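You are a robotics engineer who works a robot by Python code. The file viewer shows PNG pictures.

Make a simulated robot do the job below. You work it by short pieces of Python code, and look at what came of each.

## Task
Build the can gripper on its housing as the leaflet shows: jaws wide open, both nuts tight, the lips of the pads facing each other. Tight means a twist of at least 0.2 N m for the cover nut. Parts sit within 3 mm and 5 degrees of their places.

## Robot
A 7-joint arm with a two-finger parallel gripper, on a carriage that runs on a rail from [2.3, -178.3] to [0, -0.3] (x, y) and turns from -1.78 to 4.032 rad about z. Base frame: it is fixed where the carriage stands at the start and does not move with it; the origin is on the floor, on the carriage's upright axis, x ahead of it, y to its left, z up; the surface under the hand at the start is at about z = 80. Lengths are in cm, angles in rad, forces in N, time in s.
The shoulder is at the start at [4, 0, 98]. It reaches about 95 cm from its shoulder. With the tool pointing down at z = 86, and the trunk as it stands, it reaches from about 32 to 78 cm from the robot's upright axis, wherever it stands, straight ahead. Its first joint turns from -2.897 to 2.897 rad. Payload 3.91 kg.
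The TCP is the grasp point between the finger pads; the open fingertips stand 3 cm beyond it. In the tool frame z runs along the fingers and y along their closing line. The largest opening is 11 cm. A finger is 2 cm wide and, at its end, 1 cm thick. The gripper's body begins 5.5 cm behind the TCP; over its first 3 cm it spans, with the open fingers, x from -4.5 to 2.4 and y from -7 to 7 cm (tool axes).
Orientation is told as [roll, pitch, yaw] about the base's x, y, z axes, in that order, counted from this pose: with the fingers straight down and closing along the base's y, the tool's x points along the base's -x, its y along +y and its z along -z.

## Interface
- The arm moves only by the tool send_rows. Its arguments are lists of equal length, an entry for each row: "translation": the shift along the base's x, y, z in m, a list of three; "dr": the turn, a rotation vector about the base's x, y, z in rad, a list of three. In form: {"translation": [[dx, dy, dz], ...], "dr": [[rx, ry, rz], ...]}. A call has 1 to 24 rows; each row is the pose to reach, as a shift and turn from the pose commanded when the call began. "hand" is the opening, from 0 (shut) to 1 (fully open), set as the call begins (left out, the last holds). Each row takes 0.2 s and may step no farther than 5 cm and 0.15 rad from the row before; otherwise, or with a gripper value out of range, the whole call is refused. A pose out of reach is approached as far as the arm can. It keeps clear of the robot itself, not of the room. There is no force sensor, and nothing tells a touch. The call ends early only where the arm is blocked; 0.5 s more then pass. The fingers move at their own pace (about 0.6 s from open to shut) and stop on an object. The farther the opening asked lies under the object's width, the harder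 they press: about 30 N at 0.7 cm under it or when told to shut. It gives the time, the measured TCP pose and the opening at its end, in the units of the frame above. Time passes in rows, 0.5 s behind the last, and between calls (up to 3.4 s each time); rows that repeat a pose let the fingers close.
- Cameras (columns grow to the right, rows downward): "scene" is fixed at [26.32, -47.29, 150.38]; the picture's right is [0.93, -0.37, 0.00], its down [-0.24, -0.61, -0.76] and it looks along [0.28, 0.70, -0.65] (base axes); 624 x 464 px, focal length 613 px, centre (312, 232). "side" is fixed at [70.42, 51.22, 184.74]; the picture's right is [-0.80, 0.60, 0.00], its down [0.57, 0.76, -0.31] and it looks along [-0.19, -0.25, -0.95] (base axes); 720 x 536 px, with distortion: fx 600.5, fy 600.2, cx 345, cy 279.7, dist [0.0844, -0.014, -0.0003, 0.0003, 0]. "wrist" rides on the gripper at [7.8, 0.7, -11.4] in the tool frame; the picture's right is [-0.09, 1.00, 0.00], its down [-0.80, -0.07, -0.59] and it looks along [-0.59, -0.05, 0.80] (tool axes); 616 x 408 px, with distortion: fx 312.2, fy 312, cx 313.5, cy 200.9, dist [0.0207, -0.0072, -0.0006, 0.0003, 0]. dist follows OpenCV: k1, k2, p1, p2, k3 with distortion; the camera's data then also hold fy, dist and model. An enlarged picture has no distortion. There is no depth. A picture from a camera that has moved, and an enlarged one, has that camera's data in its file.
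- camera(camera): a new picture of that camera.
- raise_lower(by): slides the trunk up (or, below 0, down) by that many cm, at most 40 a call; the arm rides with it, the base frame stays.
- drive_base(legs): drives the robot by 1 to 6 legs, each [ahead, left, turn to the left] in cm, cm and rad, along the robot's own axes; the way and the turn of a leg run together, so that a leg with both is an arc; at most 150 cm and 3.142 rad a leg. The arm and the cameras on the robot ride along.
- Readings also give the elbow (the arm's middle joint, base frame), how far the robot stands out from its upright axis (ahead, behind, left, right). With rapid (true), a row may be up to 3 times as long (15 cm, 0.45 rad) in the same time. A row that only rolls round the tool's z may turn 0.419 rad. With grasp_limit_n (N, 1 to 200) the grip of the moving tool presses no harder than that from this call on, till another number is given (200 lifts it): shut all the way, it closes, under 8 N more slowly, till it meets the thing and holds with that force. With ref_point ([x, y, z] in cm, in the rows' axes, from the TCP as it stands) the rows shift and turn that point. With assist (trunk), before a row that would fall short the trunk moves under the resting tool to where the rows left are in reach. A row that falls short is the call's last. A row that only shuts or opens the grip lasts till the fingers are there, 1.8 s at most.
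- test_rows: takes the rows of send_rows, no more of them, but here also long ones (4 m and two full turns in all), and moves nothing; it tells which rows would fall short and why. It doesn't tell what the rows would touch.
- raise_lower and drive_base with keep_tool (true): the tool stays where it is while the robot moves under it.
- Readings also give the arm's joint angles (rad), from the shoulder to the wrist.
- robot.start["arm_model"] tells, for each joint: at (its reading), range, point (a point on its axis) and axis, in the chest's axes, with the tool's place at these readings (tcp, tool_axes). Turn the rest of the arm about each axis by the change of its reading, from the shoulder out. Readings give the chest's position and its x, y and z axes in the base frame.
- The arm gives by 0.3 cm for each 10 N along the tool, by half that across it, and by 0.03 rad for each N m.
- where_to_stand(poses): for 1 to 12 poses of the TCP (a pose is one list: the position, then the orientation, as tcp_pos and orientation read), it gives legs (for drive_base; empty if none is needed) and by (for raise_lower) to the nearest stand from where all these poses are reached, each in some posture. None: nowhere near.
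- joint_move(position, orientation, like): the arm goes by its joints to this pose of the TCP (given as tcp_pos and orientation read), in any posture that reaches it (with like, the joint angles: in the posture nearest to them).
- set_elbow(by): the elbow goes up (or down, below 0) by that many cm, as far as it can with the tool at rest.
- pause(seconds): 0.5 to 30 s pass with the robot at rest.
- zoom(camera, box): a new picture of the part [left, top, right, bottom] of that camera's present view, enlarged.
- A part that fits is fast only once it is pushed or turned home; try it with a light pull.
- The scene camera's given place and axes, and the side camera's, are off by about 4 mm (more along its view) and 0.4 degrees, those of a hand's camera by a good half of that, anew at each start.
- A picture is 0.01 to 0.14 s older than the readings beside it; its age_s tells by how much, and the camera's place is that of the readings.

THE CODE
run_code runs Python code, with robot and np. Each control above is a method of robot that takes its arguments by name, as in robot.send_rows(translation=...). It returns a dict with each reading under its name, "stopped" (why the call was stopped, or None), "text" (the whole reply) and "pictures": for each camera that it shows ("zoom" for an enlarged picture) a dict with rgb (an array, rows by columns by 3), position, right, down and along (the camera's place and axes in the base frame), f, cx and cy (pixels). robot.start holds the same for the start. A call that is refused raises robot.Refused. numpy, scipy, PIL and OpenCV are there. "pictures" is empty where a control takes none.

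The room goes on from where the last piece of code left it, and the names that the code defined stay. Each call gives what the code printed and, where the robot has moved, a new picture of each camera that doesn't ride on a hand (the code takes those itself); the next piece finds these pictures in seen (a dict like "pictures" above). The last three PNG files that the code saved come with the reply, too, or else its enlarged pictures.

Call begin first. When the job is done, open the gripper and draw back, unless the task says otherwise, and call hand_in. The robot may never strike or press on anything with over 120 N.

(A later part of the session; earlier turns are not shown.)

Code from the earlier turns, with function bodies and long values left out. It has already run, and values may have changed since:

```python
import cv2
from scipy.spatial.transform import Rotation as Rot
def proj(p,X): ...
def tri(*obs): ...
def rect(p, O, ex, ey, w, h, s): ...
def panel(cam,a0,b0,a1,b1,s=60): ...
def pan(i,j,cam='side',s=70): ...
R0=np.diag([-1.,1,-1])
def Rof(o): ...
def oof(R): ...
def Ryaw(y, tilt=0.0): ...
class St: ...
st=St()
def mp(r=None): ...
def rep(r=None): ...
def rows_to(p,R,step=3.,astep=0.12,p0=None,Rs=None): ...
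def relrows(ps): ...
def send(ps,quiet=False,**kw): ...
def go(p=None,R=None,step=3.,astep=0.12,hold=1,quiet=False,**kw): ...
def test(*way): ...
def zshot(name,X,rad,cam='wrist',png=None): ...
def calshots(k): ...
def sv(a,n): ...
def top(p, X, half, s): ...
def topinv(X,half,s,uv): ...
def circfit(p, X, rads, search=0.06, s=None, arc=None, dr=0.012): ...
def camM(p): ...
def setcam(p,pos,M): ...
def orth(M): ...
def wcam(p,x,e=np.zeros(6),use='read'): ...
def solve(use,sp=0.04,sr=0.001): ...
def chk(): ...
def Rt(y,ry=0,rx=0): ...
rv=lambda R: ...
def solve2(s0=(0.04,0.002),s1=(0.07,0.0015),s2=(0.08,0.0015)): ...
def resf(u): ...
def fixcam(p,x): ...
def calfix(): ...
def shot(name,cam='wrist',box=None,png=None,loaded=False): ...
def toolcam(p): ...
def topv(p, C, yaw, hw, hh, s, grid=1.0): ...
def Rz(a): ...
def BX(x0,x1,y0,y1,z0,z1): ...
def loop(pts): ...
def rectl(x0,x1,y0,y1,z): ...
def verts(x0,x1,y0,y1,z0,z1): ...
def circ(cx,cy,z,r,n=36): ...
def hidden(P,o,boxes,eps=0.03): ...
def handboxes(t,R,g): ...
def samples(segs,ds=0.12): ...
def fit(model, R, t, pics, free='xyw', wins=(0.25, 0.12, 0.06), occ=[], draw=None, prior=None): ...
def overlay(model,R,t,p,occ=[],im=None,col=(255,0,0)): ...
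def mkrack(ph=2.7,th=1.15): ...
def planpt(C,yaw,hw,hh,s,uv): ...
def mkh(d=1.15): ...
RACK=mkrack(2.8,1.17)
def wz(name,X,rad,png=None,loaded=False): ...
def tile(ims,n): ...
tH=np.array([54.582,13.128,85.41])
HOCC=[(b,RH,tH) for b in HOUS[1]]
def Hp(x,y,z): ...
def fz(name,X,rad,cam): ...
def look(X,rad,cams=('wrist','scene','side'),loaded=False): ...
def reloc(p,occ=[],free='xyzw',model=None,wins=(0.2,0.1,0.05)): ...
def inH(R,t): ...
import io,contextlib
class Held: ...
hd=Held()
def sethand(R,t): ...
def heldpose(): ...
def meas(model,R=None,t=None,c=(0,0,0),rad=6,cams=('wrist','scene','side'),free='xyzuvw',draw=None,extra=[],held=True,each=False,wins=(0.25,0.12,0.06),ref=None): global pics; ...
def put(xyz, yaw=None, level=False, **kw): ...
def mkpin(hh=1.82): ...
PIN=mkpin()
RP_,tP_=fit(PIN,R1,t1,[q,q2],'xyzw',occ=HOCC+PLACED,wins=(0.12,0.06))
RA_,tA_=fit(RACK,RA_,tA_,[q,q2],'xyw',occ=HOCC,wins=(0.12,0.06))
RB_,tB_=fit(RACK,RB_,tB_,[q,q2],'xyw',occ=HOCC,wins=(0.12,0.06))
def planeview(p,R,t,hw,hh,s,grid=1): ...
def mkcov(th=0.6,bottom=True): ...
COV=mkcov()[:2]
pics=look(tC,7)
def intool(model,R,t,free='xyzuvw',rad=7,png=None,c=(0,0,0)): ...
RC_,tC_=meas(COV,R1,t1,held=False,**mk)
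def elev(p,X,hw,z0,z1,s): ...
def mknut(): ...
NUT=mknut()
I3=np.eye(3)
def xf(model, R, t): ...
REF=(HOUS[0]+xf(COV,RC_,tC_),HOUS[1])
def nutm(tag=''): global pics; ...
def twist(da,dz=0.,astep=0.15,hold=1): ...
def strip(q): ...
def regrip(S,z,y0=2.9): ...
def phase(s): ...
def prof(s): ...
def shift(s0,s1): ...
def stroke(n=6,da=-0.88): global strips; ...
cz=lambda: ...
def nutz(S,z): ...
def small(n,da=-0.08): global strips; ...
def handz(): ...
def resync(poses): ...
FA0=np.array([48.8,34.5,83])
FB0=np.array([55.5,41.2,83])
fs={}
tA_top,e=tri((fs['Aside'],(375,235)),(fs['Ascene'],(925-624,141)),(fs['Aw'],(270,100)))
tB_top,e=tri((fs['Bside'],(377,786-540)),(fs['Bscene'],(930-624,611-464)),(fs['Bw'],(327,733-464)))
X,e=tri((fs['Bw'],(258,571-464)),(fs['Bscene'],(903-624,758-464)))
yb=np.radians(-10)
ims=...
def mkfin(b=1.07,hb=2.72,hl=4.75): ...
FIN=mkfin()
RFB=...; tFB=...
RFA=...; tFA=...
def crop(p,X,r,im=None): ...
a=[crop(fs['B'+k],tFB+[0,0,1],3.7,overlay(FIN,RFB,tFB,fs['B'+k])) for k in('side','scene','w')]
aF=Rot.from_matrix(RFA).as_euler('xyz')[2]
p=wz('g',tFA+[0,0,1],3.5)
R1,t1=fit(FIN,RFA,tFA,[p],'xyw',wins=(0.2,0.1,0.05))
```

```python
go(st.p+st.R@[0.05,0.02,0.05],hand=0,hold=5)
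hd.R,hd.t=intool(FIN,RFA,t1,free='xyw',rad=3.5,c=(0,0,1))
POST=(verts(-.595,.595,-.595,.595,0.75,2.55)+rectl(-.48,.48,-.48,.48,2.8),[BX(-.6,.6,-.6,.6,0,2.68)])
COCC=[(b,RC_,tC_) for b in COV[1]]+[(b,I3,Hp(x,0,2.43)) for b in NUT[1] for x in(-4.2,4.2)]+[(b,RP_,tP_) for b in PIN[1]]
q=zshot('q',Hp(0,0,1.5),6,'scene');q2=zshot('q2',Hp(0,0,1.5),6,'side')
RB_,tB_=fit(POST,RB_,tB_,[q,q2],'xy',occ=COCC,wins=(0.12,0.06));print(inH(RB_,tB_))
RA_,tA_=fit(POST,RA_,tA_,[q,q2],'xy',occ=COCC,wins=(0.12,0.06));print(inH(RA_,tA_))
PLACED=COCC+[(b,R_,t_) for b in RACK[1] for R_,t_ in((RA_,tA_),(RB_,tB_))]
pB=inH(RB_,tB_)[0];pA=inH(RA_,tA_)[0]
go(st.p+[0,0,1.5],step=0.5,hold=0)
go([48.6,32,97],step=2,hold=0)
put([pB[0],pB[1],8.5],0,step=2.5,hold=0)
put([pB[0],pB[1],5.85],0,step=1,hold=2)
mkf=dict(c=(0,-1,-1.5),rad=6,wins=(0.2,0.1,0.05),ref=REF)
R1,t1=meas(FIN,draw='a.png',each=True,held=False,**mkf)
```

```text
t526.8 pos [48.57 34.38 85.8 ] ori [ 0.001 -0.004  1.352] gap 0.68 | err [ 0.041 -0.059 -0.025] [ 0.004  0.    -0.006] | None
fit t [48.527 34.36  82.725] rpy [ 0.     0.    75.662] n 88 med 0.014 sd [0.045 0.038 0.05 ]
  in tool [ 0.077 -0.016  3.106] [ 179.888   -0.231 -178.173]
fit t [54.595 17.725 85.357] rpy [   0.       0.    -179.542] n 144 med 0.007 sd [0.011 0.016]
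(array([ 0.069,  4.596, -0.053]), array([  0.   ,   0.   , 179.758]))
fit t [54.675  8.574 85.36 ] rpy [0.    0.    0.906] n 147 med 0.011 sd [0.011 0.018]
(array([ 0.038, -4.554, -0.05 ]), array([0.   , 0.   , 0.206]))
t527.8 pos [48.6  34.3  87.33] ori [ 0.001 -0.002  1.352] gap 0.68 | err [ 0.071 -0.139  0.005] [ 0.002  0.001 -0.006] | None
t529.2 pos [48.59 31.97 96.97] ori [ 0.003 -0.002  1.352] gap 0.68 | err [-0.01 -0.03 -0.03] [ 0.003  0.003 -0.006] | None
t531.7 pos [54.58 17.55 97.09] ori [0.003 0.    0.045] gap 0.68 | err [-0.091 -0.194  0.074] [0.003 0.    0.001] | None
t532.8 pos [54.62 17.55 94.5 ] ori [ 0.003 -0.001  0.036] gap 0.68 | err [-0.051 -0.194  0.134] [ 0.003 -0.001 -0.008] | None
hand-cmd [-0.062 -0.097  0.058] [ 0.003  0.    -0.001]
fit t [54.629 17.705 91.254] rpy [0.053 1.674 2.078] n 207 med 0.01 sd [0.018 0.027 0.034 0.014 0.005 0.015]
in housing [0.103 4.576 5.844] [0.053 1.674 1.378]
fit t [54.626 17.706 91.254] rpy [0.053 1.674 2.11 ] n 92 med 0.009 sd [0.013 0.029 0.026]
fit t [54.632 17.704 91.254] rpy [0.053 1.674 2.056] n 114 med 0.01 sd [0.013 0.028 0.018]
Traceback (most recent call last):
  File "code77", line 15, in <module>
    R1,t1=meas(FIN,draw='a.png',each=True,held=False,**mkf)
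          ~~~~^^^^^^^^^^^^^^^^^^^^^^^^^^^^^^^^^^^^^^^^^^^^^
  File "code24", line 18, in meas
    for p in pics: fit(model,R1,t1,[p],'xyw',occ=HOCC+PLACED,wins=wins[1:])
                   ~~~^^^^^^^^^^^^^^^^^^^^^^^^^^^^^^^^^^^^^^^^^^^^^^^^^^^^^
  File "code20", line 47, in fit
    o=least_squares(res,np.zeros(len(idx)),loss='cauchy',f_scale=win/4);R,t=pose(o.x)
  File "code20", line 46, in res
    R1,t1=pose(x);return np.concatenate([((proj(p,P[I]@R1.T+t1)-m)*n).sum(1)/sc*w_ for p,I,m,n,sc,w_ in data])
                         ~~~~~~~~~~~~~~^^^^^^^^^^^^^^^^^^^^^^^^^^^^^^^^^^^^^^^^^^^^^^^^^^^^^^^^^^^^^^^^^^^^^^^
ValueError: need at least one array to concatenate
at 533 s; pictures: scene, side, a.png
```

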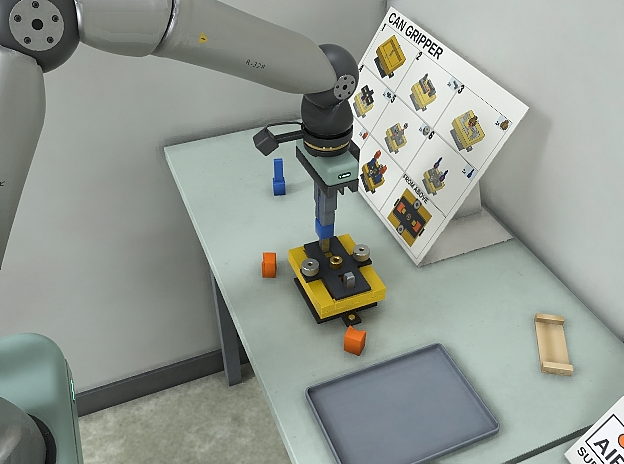

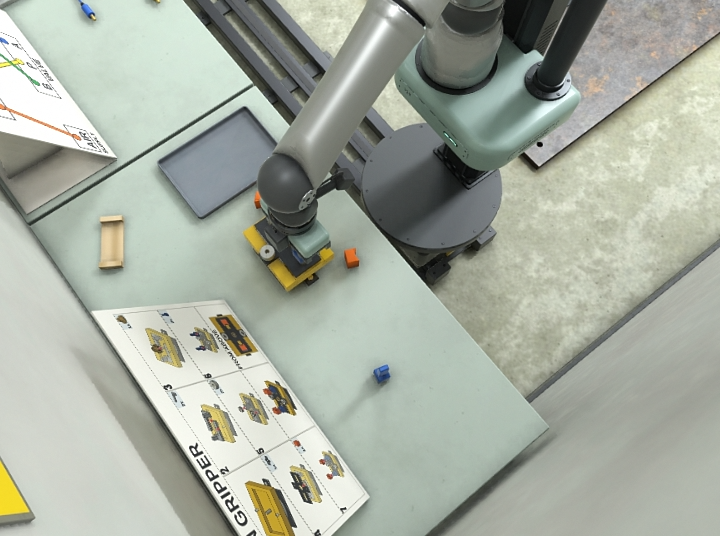

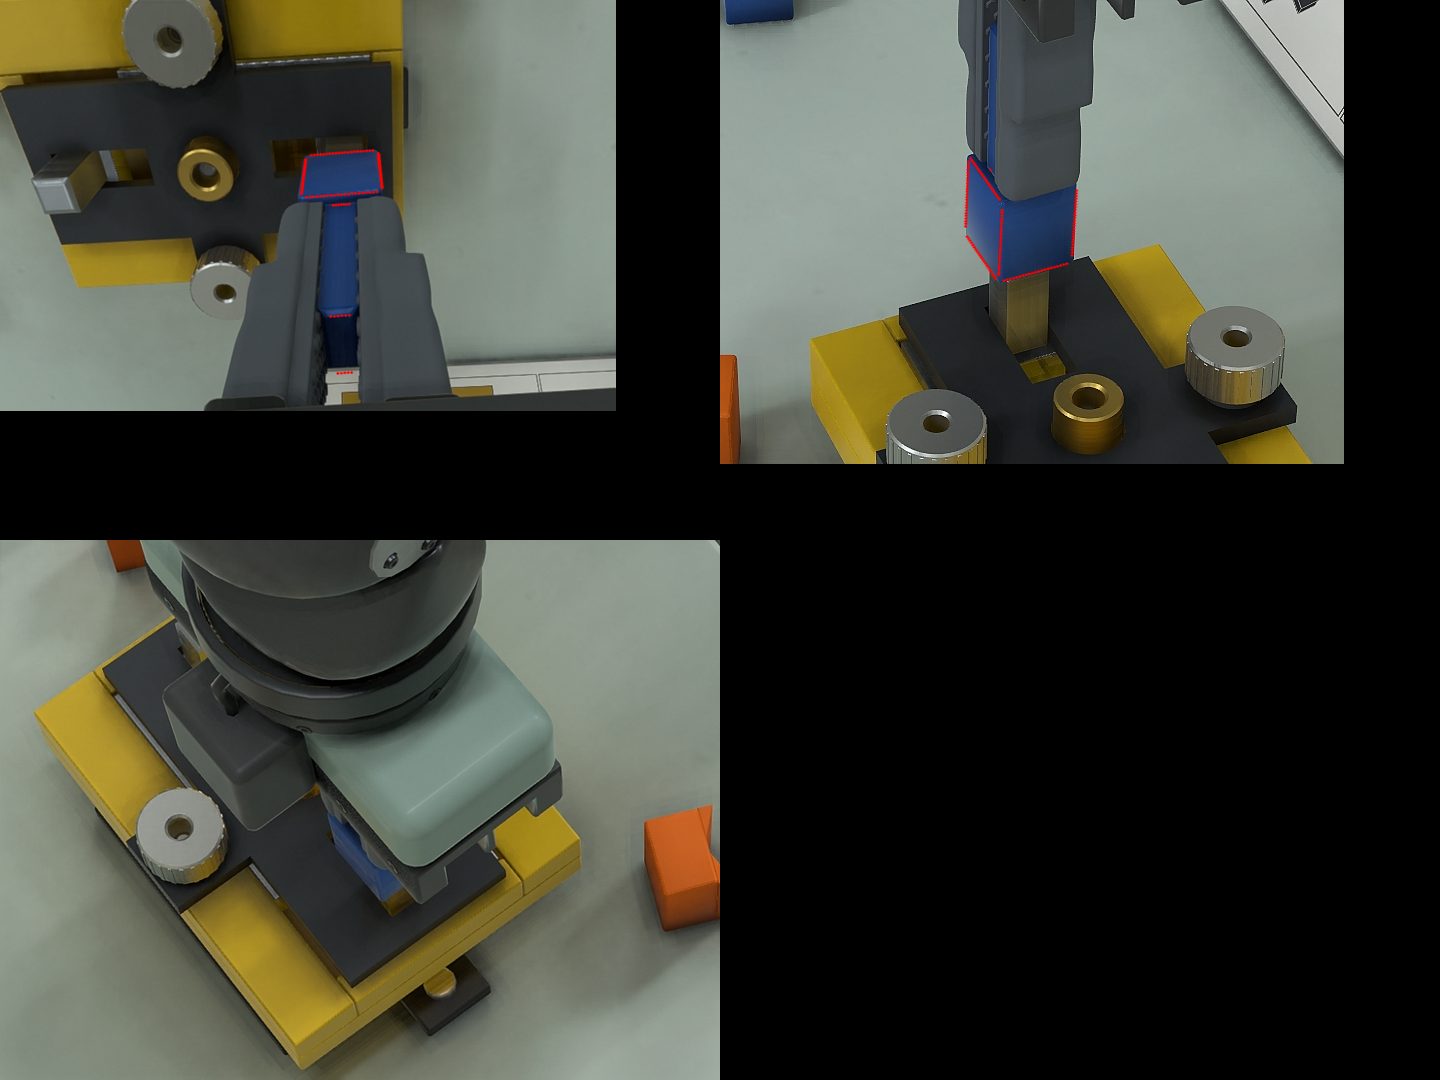

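```python
mkf['cams']=('wrist','scene')
sethand(R1,t1)
put([pB[0],pB[1],5.75],np.radians(-0.2),level=True,step=1,hold=2)
R1,t1=meas(FIN,each=True,held=False,**mkf);print('bottom',inH(R1,t1+R1@[0,0,-2.72])[0],'post',pB)
sv(tile([crop(p,t1-[0,0,1.5],3.5,overlay(FIN,R1,t1,p)) for p in pics]+[crop(p,t1-[0,0,1.5],3.5) for p in pics],4),'a.png')
```

```text
t537.6 pos [ 39.46   8.04 102.94] ori [ 0.     0.003 -1.319] gap 0.68 | err [-0.145 -0.127  0.139] [ 0.003  0.001 -0.005] | None
hand-cmd [-0.02  -0.087  0.012] [0.003 0.    0.001]
Traceback (most recent call last):
  File "code78", line 4, in <module>
    R1,t1=meas(FIN,each=True,held=False,**mkf);print('bottom',inH(R1,t1+R1@[0,0,-2.72])[0],'post',pB)
          ~~~~^^^^^^^^^^^^^^^^^^^^^^^^^^^^^^^^
  File "code24", line 16, in meas
    R1,t1=fit(model,R,t,pics,free,occ=HOCC+PLACED,draw=draw,wins=wins);print('in housing',*inH(R1,t1))
          ~~~^^^^^^^^^^^^^^^^^^^^^^^^^^^^^^^^^^^^^^^^^^^^^^^^^^^^^^^^^
  File "code20", line 47, in fit
    o=least_squares(res,np.zeros(len(idx)),loss='cauchy',f_scale=win/4);R,t=pose(o.x)
  File "code20", line 46, in res
    R1,t1=pose(x);return np.concatenate([((proj(p,P[I]@R1.T+t1)-m)*n).sum(1)/sc*w_ for p,I,m,n,sc,w_ in data])
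                         ~~~~~~~~~~~~~~^^^^^^^^^^^^^^^^^^^^^^^^^^^^^^^^^^^^^^^^^^^^^^^^^^^^^^^^^^^^^^^^^^^^^^^
ValueError: need at least one array to concatenate
at 538 s; pictures: scene, side, 1647_zoom.png, 1648_zoom.png
```

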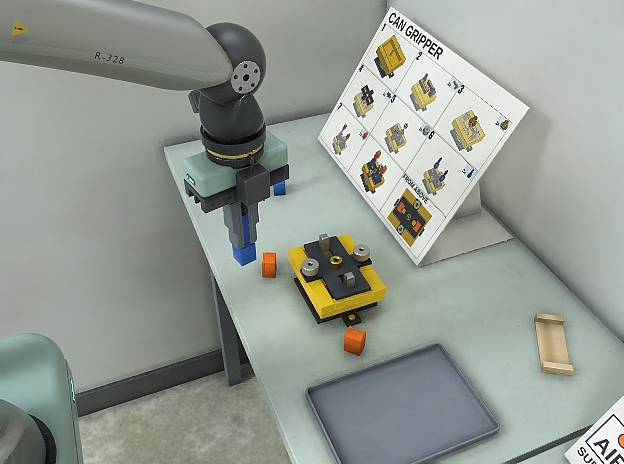

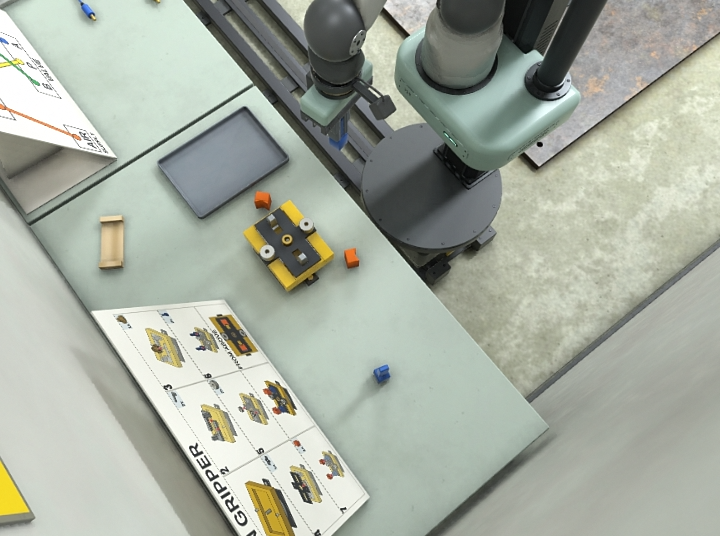

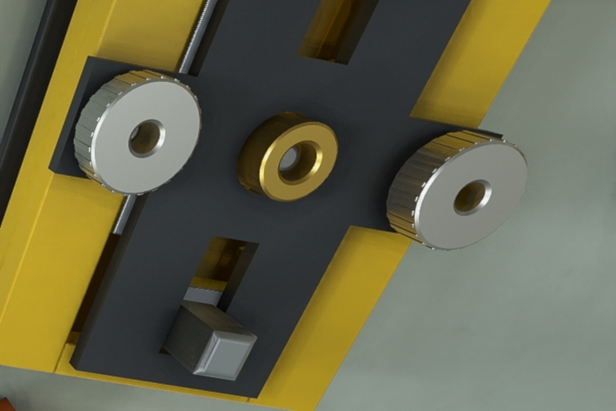

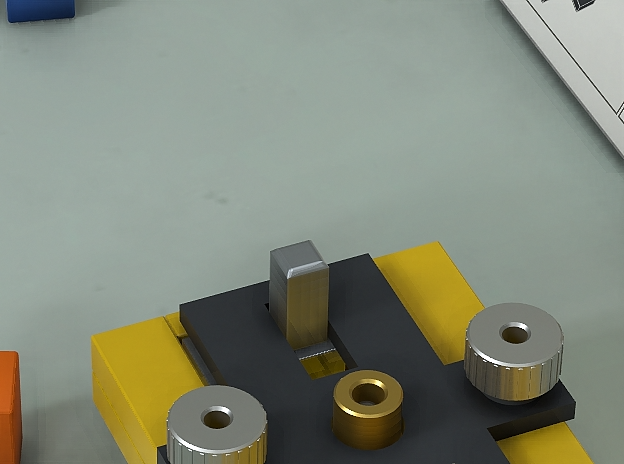

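```python
_fit=fit
def fit(model,R,t,pics,*a,**k):
    try: return _fit(model,R,t,pics,*a,**k)
    except ValueError: print('fit: nothing visible');return R,np.array(t,float)
_put=put
def put(*a,**k):
    assert np.linalg.norm(hd.t)<6,hd.t
    return _put(*a,**k)
hd.R=R0.T@Rot.from_euler('y',1.67,degrees=True).as_matrix();hd.t=np.array([0.0,0.0,3.1])
put([pB[0],pB[1],9],np.radians(-0.2),level=True,step=2.5,hold=0)
put([pB[0],pB[1],5.8],np.radians(-0.2),level=True,step=1,hold=2)
R1,t1=meas(FIN,each=True,held=False,**mkf);print('bottom',inH(R1,t1+R1@[0,0,-2.72])[0],'post',pB)
sv(tile([crop(p,t1-[0,0,1.5],3.5,overlay(FIN,R1,t1,p)) for p in pics]+[crop(p,t1-[0,0,1.5],3.5) for p in pics],4),'a.png')
```

```text
t540.4 pos [54.63 17.6  97.66] ori [ 0.004 -0.031  0.009] gap 0.68 | err [ 0.125 -0.124  0.151] [ 0.004 -0.002  0.   ] | None
t541.6 pos [54.52 17.55 94.4 ] ori [ 0.004 -0.031  0.007] gap 0.68 | err [ 0.015 -0.174  0.091] [ 0.004 -0.002 -0.002] | None
hand-cmd [ 0.011 -0.131  0.026] [ 0.005 -0.003  0.004]
fit t [54.599 17.582 91.238] rpy [ 0.388 -0.259 -0.046] n 208 med 0.012 sd [0.015 0.029 0.027 0.018 0.004 0.016]
in housing [0.071 4.454 5.828] [ 0.388 -0.259 -0.746]
fit t [54.597 17.653 91.238] rpy [ 0.388 -0.259  0.5  ] n 96 med 0.008 sd [0.012 0.027 0.026]
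fit t [54.6   17.579 91.238] rpy [ 0.388 -0.259 -0.017] n 111 med 0.011 sd [0.013 0.027 0.019]
bottom [0.084 4.472 3.109] post [ 0.069  4.596 -0.053]
at 542 s; pictures: scene, side, a.png
```

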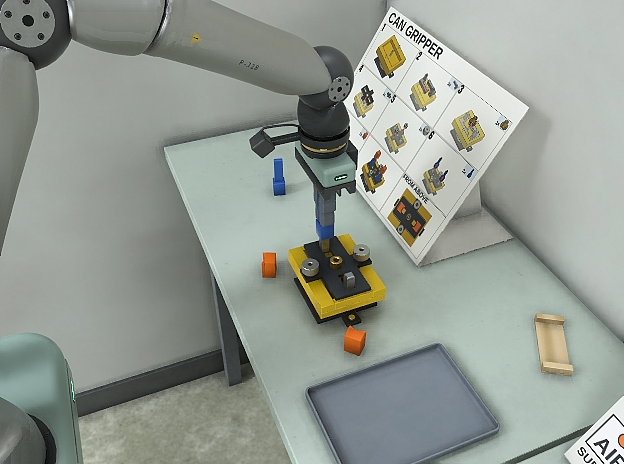

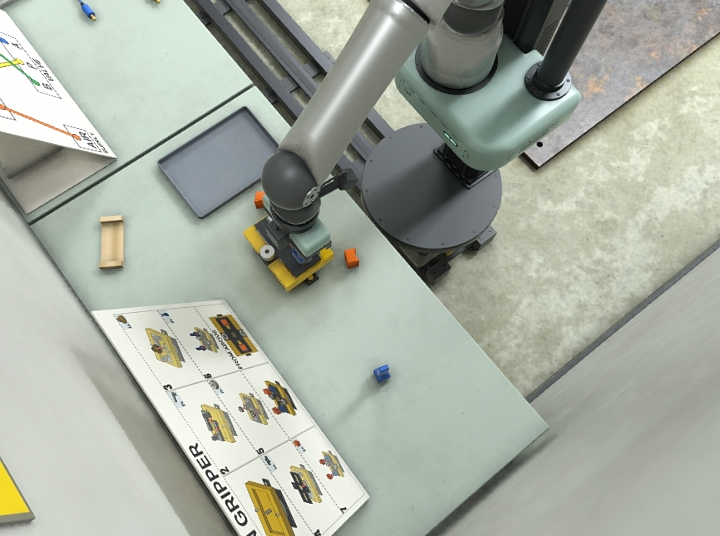

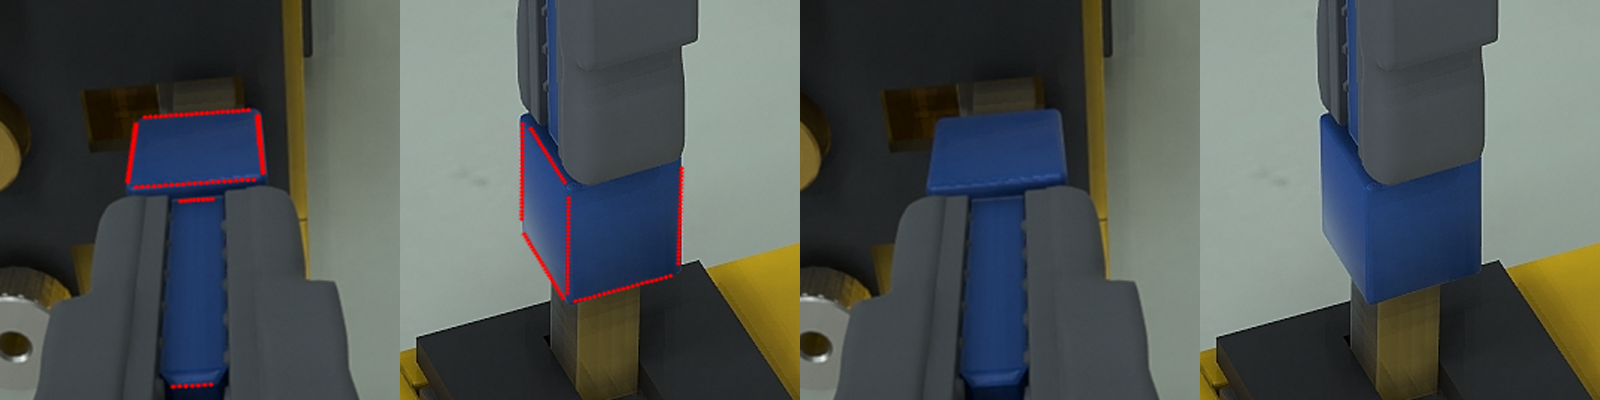

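```python
Rp,_=heldpose();sethand(Rp,t1+[0,0.01,0])
def hm(model,c=(0,-1,-1.5),extra=[],free='xyz',cams=('wrist','scene')):
    R,t=heldpose()
    with contextlib.redirect_stdout(io.StringIO()): R1,t1=meas(model,c=c,rad=6,wins=(0.25,0.12,0.05),ref=REF,cams=cams,free=free,held=False,extra=extra)
    p=pics[0];a=inH(R1,t1)
    print('cmd',inH(R,t)[0],'part',a[0],a[1],'hand-cmd',p['t']-st.p,rv(p['Rt']@st.R.T),'read dz %.2f'%(mp()[0][2]-st.p[2]))
    return R1,t1
put([pB[0],pB[1],5.65],hold=2,quiet=True);R1,t1=hm(FIN)
for z in(5.2,4.6,4.0):
    put([pB[0],pB[1],z],step=0.2,hold=2,quiet=True);R1,t1=hm(FIN)
    if t1[2]-tH[2]-z>0.15 or pics[0]['t'][2]-st.p[2]>0.18: break
sv(tile([crop(p,t1-[0,0,1.5],3.5) for p in pics],4),'a.png')
```

```text
cmd [0.069 4.596 5.65 ] part [0.132 4.702 5.577] [ 0.   0.  -0.2] hand-cmd [ 0.047 -0.092 -0.011] [ 0.004 -0.001  0.004] read dz 0.07
cmd [0.069 4.596 5.2  ] part [0.066 4.703 5.106] [ 0.   0.  -0.2] hand-cmd [-0.035 -0.091  0.016] [ 0.004 -0.001  0.004] read dz 0.05
cmd [0.069 4.596 4.6  ] part [0.063 4.693 4.516] [ 0.   0.  -0.2] hand-cmd [-0.045 -0.105  0.022] [ 0.005 -0.002  0.005] read dz 0.02
cmd [0.069 4.596 4.   ] part [0.059 4.675 3.929] [ 0.   0.  -0.2] hand-cmd [-0.042 -0.121  0.021] [ 0.005 -0.002  0.005] read dz -0.03
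at 546 s; pictures: scene, side, a.png
```

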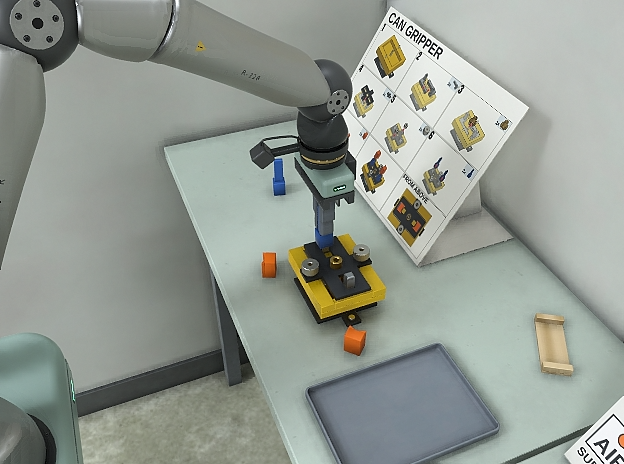

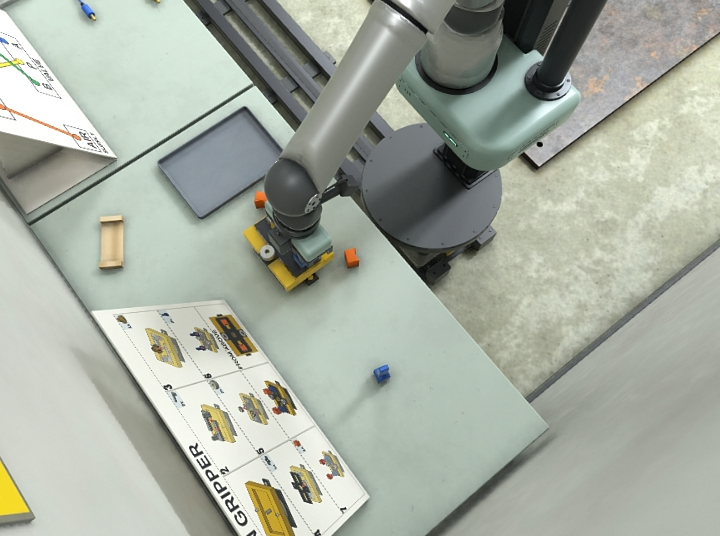

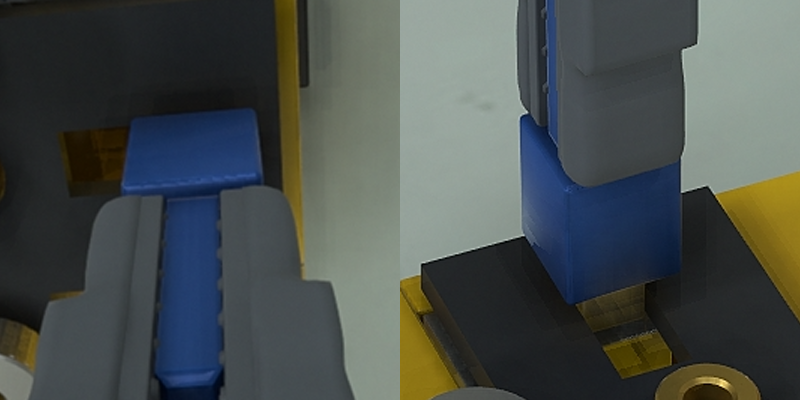

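```python
for z in(3.75,3.55,3.35,3.15,2.95,2.75):
    put([pB[0],pB[1],z],step=0.1,hold=2,quiet=True);R1,t1=hm(FIN)
    print('   force %.0f N'%((pics[0]['t'][2]-st.p[2]-0.02)/0.03),'hand z',pics[0]['t'][2]-tH[2])
sv(tile([crop(p,t1-[0,0,1.5],3.5) for p in pics],4),'a.png')
```

```text
cmd [0.069 4.596 3.75 ] part [0.081 4.686 3.654] [ 0.   0.  -0.2] hand-cmd [-0.015 -0.108 -0.004] [ 0.004 -0.001  0.004] read dz 0.14
   force -1 N hand z 6.816275954319281
cmd [0.069 4.596 3.55 ] part [0.089 4.678 3.477] [ 0.   0.  -0.2] hand-cmd [-0.004 -0.118  0.026] [ 0.005 -0.001  0.003] read dz 0.10
   force 0 N hand z 6.645758768867026
cmd [0.069 4.596 3.35 ] part [0.066 4.674 3.469] [ 0.   0.  -0.2] hand-cmd [-0.028 -0.116  0.204] [0.003 0.001 0.005] read dz 0.31
   force 6 N hand z 6.624403579937422
cmd [0.069 4.596 3.15 ] part [0.068 4.677 3.466] [ 0.   0.  -0.2] hand-cmd [-0.016 -0.104  0.399] [0.003 0.004 0.006] read dz 0.51
   force 13 N hand z 6.61886022217864
cmd [0.069 4.596 2.95 ] part [0.067 4.677 3.459] [ 0.   0.  -0.2] hand-cmd [-0.015 -0.102  0.582] [0.003 0.002 0.006] read dz 0.70
   force 19 N hand z 6.602149606493981
cmd [0.069 4.596 2.75 ] part [0.053 4.663 2.699] [ 0.   0.  -0.2] hand-cmd [ 0.081 -0.089  0.275] [ 0.005 -0.     0.004] read dz 0.90
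   force 8 N hand z 6.094918778484171
at 551 s; pictures: scene, side, a.png
```

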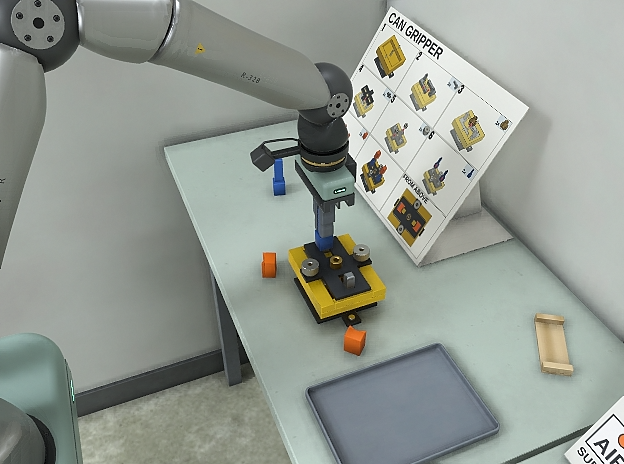

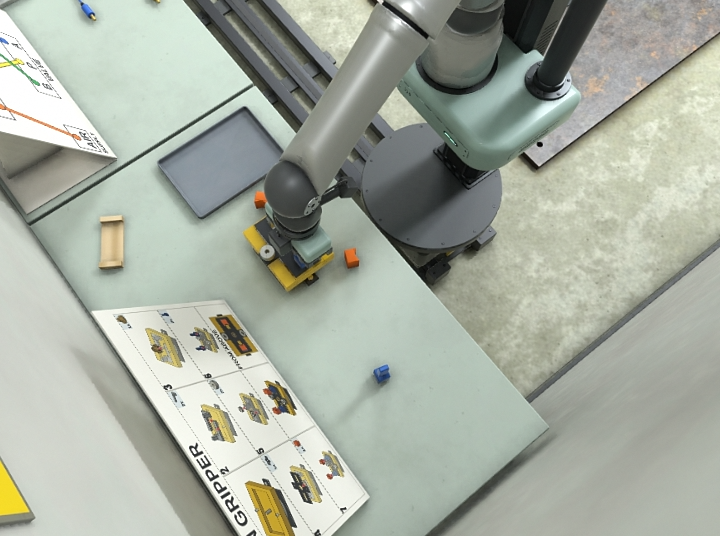

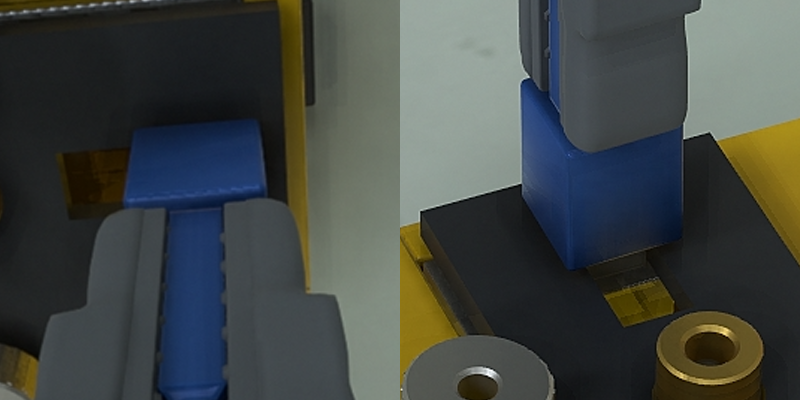

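```python
def hl(model,R,t,c=(0,-1,-1.5),extra=[],free='xyz',cams=('wrist','scene')):
    # measurement under load: starts from the readings and from the given part pose
    global pics
    with contextlib.redirect_stdout(io.StringIO()):
        X=t+np.array(c,float);p=wz('l_w',X,6,loaded=True)
        p=reloc(p,[(b,R,t) for b in model[1]+extra]+PLACED,model=REF)
        pics=[p]+[fz('l_'+k,X,5,k) for k in cams[1:]]
        for q in pics[1:]: q['occ']=p['occ']
        R1,t1=fit(model,R,t,pics,free,occ=HOCC+PLACED,wins=(0.25,0.12,0.05))
    d=p['t']-st.p
    print('cmd z %.2f'%(heldpose()[1][2]-tH[2]),'part',*inH(R1,t1),'hand z %.3f'%(p['t'][2]-tH[2]),'hand-cmd',d,'F %.0f N'%((d[2]-0.02)/0.03),'read dz %.2f'%(mp()[0][2]-st.p[2]))
    return R1,t1
Rp=heldpose()[0];R1,t1=hl(FIN,Rp,Hp(0.067,4.67,3.46))
for z in(3.53,3.7,3.85):
    put([pB[0],pB[1],z],step=0.15,hold=2,quiet=True);R1,t1=hl(FIN,Rp,t1)
sv(tile([crop(p,t1-[0,0,1.5],3.5) for p in pics],4),'a.png')
```

```text
cmd z 2.75 part [0.068 4.672 3.486] [ 0.   0.  -0.2] hand z 6.637 hand-cmd [-0.004 -0.121  0.817] F 27 N read dz 0.90
cmd z 3.53 part [0.059 4.681 3.51 ] [ 0.   0.  -0.2] hand z 6.680 hand-cmd [ 0.037 -0.089  0.08 ] F 2 N read dz 0.16
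cmd z 3.70 part [0.055 4.675 3.519] [ 0.   0.  -0.2] hand z 6.680 hand-cmd [ 0.038 -0.102 -0.09 ] F -4 N read dz -0.01
cmd z 3.85 part [0.056 4.674 3.523] [ 0.   0.  -0.2] hand z 6.675 hand-cmd [ 0.043 -0.101 -0.245] F -9 N read dz -0.16
at 555 s; pictures: scene, side, a.png
```

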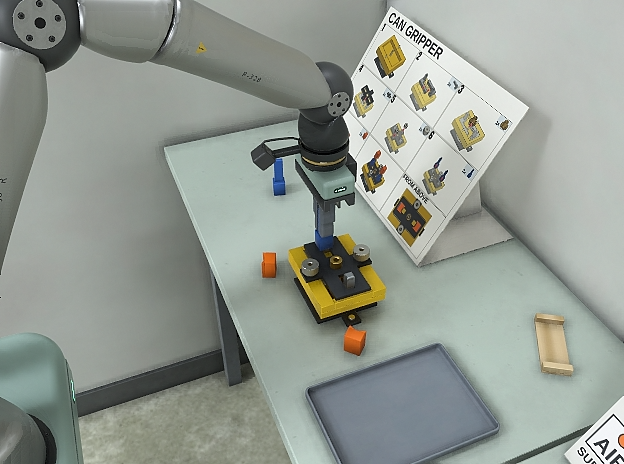

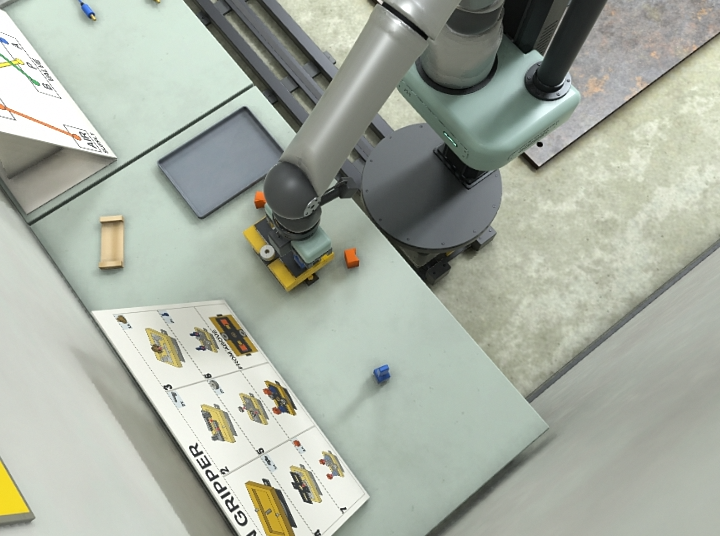

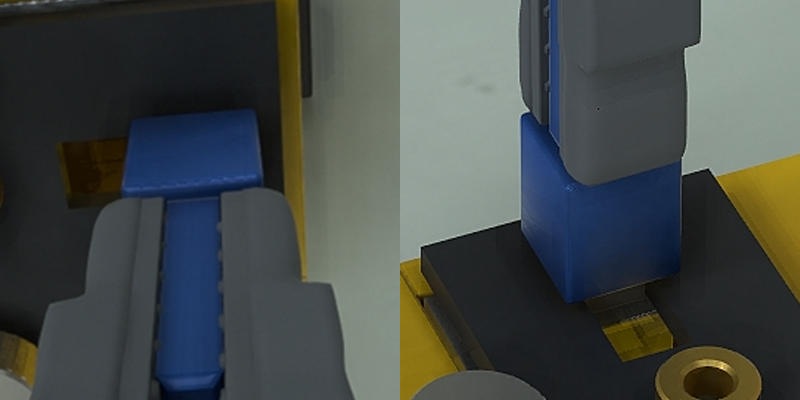

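```python
put([pB[0],pB[1],3.55],step=0.15,hold=1,quiet=True)
go(hand=0.18,hold=4)
go(st.p+[0,0,6],step=1.5,hold=1)
with contextlib.redirect_stdout(io.StringIO()): RF1,tF1=meas(FIN,Rp,Hp(0.067,4.6,3.55),c=(0,-1,0),rad=6,wins=(0.2,0.1,0.05),ref=REF,held=False,free='xyzw',cams=('wrist','scene'))
print(inH(RF1,tF1))
PLACED+=[(b,RF1,tF1) for b in FIN[1]]
aF=Rot.from_matrix(RFB).as_euler('xyz')[2]
go([tFB[0],tFB[1],98],Ryaw(aF),hand=0.2,hold=0)
go([tFB[0],tFB[1],92],step=2,hold=2)
p=wz('g',tFB+[0,0,1],3.5);R1,t1=fit(FIN,RFB,tFB,[p],'xy',wins=(0.2,0.1,0.05));d=p['Rt'].T@(t1-p['t']);print('in tool',d)
go(st.p+st.R@[d[0],d[1],d[2]-3.2],step=1.2,hold=2)
p=wz('g',tFB+[0,0,1],3.5);R1,t1=fit(FIN,RFB,tFB,[p],'xyw',wins=(0.2,0.1,0.05));d=p['Rt'].T@(t1-p['t']);print('in tool',d)
sv(overlay(FIN,R1,t1,p),'a.png')
```

```text
t556.7 pos [54.54 17.83 92.04] ori [-0.003 -0.032  0.007] gap 2.0 | err [ 0.039 -0.027  0.01 ] [-0.003 -0.003 -0.002] | None
t558.1 pos [54.62 17.88 98.03] ori [-0.003 -0.032  0.007] gap 2.0 | err [ 0.119  0.023 -0.   ] [-0.003 -0.003 -0.002] | None
(array([0.09 , 4.639, 3.524]), array([0.   , 0.   , 0.083]))
t560.2 pos [55.22 40.97 98.27] ori [ 0.     0.004 -0.257] gap 2.21 | err [-0.064 -0.121  0.27 ] [ 0.001  0.004 -0.003] | None
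t561.3 pos [55.28 41.06 91.94] ori [ 0.002  0.004 -0.255] gap 2.21 | err [-0.004 -0.031 -0.06 ] [ 0.003  0.003 -0.001] | None
fit t [55.295 41.112 82.752] rpy [  0.      0.    -14.533] n 292 med 0.012 sd [0.012 0.008]
in tool [-0.031  0.048  9.232]
t563.0 pos [55.36 41.05 86.01] ori [ 0.002  0.004 -0.257] gap 2.21 | err [ 0.035 -0.08   0.042] [ 0.003  0.003 -0.003] | None
fit t [55.205 41.136 82.752] rpy [  0.      0.    -13.943] n 282 med 0.01 sd [0.014 0.008 0.009]
in tool [0.11  0.006 3.221]
at 563 s; pictures: scene, side, a.png
```

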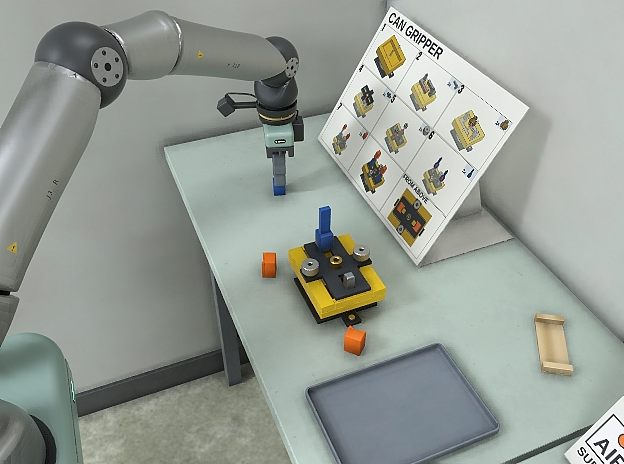

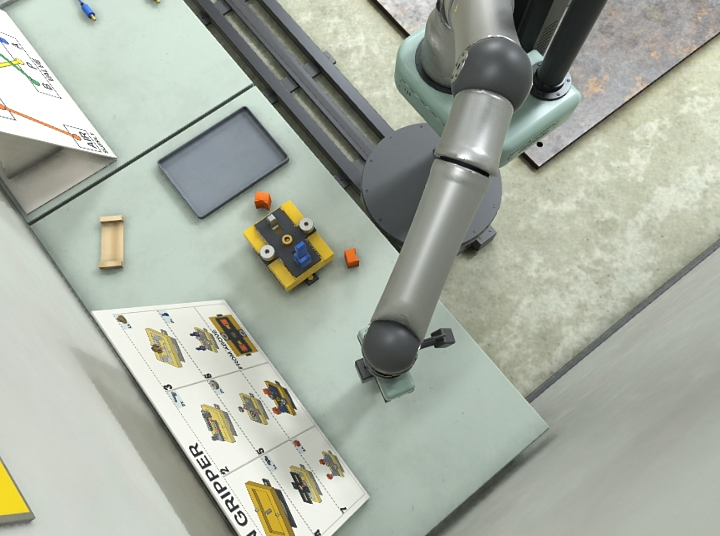

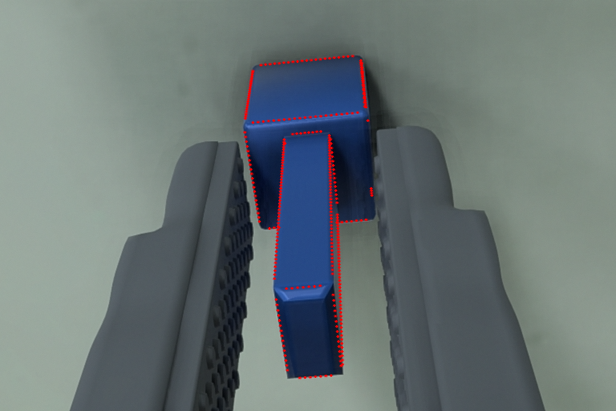

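```python
go(st.p+st.R@[0.08,0,0.05],hold=1,quiet=True);go(hand=0,hold=5)
hd.R=R0.T.copy();hd.t=np.array([0.02,0.0,3.17])
go(st.p+[0,0,1.5],step=0.5,hold=0)
go([55,39,102.5],step=2.5,hold=0)
put([pA[0],pA[1],13.5],0,step=2.5,hold=0)
put([pA[0],pA[1],5.85],0,step=1.5,hold=2)
mkf['c']=(0,1,-1.5);mkf['cams']=('wrist','scene','side')
R1,t1=meas(FIN,each=True,held=False,**mkf);print('bottom',inH(R1,t1+R1@[0,0,-2.72])[0],'post',pA)
sv(tile([crop(p,t1-[0,0,1.5],3.5,overlay(FIN,R1,t1,p)) for p in pics],4),'a.png')
```

```text
t565.1 pos [55.29 41.15 85.94] ori [ 0.002  0.004 -0.255] gap 0.73 | err [ 0.042 -0.     0.022] [ 0.003  0.003 -0.001] | None
t566.0 pos [55.34 41.05 87.51] ori [ 0.001  0.001 -0.256] gap 0.73 | err [ 0.092 -0.1    0.092] [ 0.001  0.001 -0.002] | None
t567.9 pos [ 55.06  38.86 102.64] ori [ 0.     0.001 -0.257] gap 0.73 | err [ 0.06 -0.14  0.14] [ 0.     0.001 -0.003] | None
t570.9 pos [ 54.89   8.45 102.15] ori [0.003 0.001 0.008] gap 0.73 | err [ 0.195 -0.125  0.07 ] [ 0.003  0.001 -0.004] | None
t572.6 pos [54.67  8.51 94.55] ori [0.001 0.001 0.008] gap 0.73 | err [-0.025 -0.065  0.12 ] [ 0.001  0.001 -0.004] | None
hand-cmd [ 0.015 -0.065 -0.047] [ 0.002  0.001 -0.001]
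fit t [54.765  8.57  91.111] rpy [0.191 1.896 1.249] n 196 med 0.012 sd [0.021 0.038 0.039 0.013 0.005 0.024]
in housing [ 0.128 -4.56   5.701] [0.191 1.896 0.549]
fit t [54.786  8.563 91.111] rpy [0.191 1.896 0.801] n 95 med 0.011 sd [0.013 0.027 0.024]
fit t [54.752  8.556 91.111] rpy [0.191 1.896 1.056] n 103 med 0.008 sd [0.012 0.019 0.019]
fit: nothing visible
bottom [ 0.038 -4.552  2.983] post [ 0.038 -4.554 -0.05 ]
at 573 s; pictures: scene, side, a.png
```

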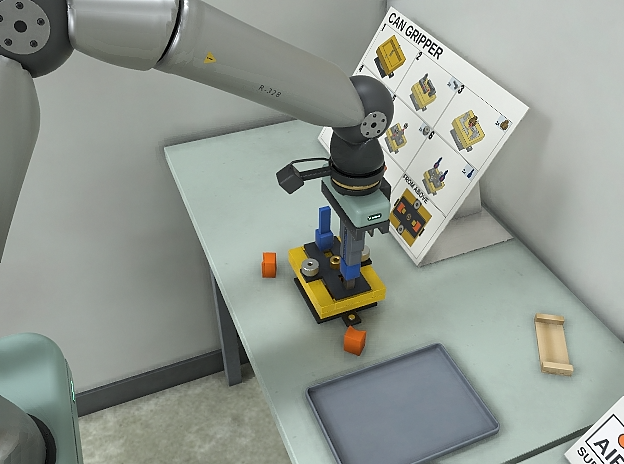

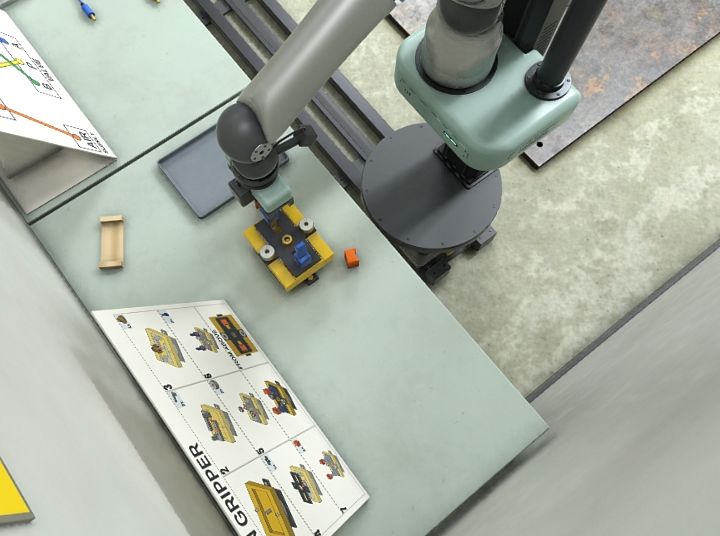

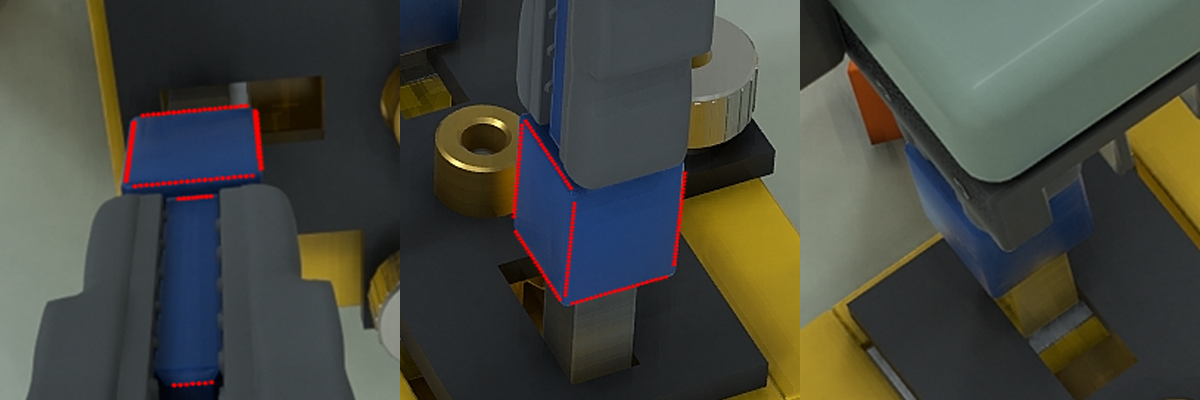

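```python
hd.R=R0.T@Rot.from_euler('y',1.8,degrees=True).as_matrix();hd.t=st.R.T@(t1+[0,-0.06,0.06]-st.p)
yA_=-4.57
put([pA[0],yA_,5.75],np.radians(0.2),level=True,hold=2,quiet=True)
R1,t1=hm(FIN,c=(0,1,-1.5),free='xyzv');bx=inH(R1,t1+R1@[0,0,-2.72])[0];print('bottom',bx)
xA_=pA[0]+(pA[0]-bx[0])
for z in(5.6,5.2,4.6,4.0):
    put([xA_,yA_,z],step=0.2,hold=2,quiet=True);R1,t1=hm(FIN,c=(0,1,-1.5))
    if pics[0]['t'][2]-st.p[2]>0.18: break
sv(tile([crop(p,t1-[0,0,1.5],3.5) for p in pics],4),'a.png')
```

```text
cmd [ 0.038 -4.57   5.75 ] part [ 0.05  -4.571  5.706] [-0.002 -0.109  0.2  ] hand-cmd [ 0.041 -0.101 -0.075] [-0.001 -0.002  0.005] read dz 0.06
bottom [ 0.055 -4.571  2.986]
cmd [ 0.02 -4.57  5.6 ] part [-0.028 -4.521  5.577] [-0.   0.   0.2] hand-cmd [-0.02  -0.051 -0.045] [-0.001 -0.001  0.004] read dz 0.11
cmd [ 0.02 -4.57  5.2 ] part [ 0.003 -4.507  5.181] [-0.   0.   0.2] hand-cmd [-0.003 -0.036 -0.017] [-0.001 -0.002  0.005] read dz 0.04
cmd [ 0.02 -4.57  4.6 ] part [ 0.02  -4.494  4.54 ] [-0.   0.   0.2] hand-cmd [ 0.02  -0.025 -0.069] [-0.001 -0.     0.004] read dz 0.08
cmd [ 0.02 -4.57  4.  ] part [ 0.034 -4.499  4.002] [-0.   0.   0.2] hand-cmd [ 0.041 -0.026 -0.013] [-0.001 -0.     0.005] read dz 0.11
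at 577 s; pictures: scene, side, a.png
```

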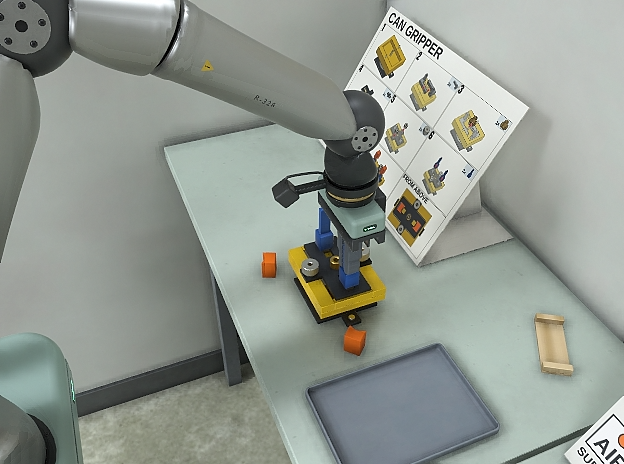

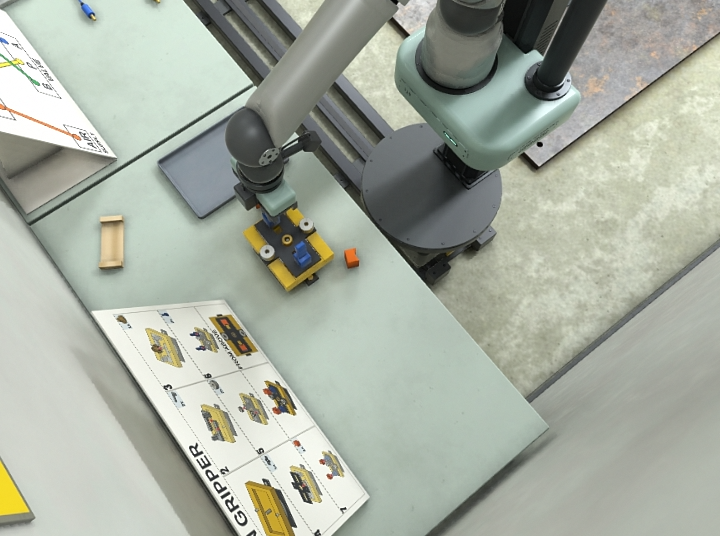

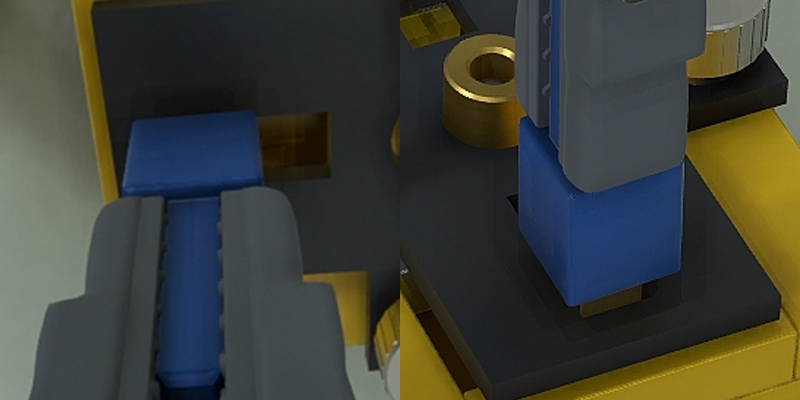

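```python
Rp=heldpose()[0];t1=Hp(0.03,-4.5,3.55)
for z in(3.55,3.15,2.75,3.55,3.9):
    put([xA_,yA_-0.03,z],step=0.12,hold=2,quiet=True);R1,t1=hl(FIN,Rp,t1,c=(0,1,-1.5))
put([xA_,yA_-0.03,3.58],step=0.15,hold=1,quiet=True)
sv(tile([crop(p,t1-[0,0,1.5],3.5) for p in pics],4),'a.png')
```

```text
cmd z 3.55 part [ 0.024 -4.545  3.576] [-0.   0.   0.2] hand z 6.766 hand-cmd [ 0.049  0.    -0.039] F -2 N read dz 0.09
cmd z 3.15 part [-0.008 -4.548  3.524] [-0.   0.   0.2] hand z 6.717 hand-cmd [ 0.047 -0.005  0.312] F 10 N read dz 0.39
cmd z 2.75 part [-0.018 -4.546  3.522] [-0.   0.   0.2] hand z 6.712 hand-cmd [ 0.019 -0.002  0.707] F 23 N read dz 0.79
cmd z 3.55 part [-0.02  -4.548  3.534] [-0.   0.   0.2] hand z 6.722 hand-cmd [ 0.024  0.003 -0.083] F -3 N read dz -0.01
cmd z 3.90 part [ 0.066 -4.489  3.901] [-0.   0.   0.2] hand z 7.150 hand-cmd [ 0.066  0.019 -0.005] F -1 N read dz 0.06
at 585 s; pictures: scene, side, a.png
```

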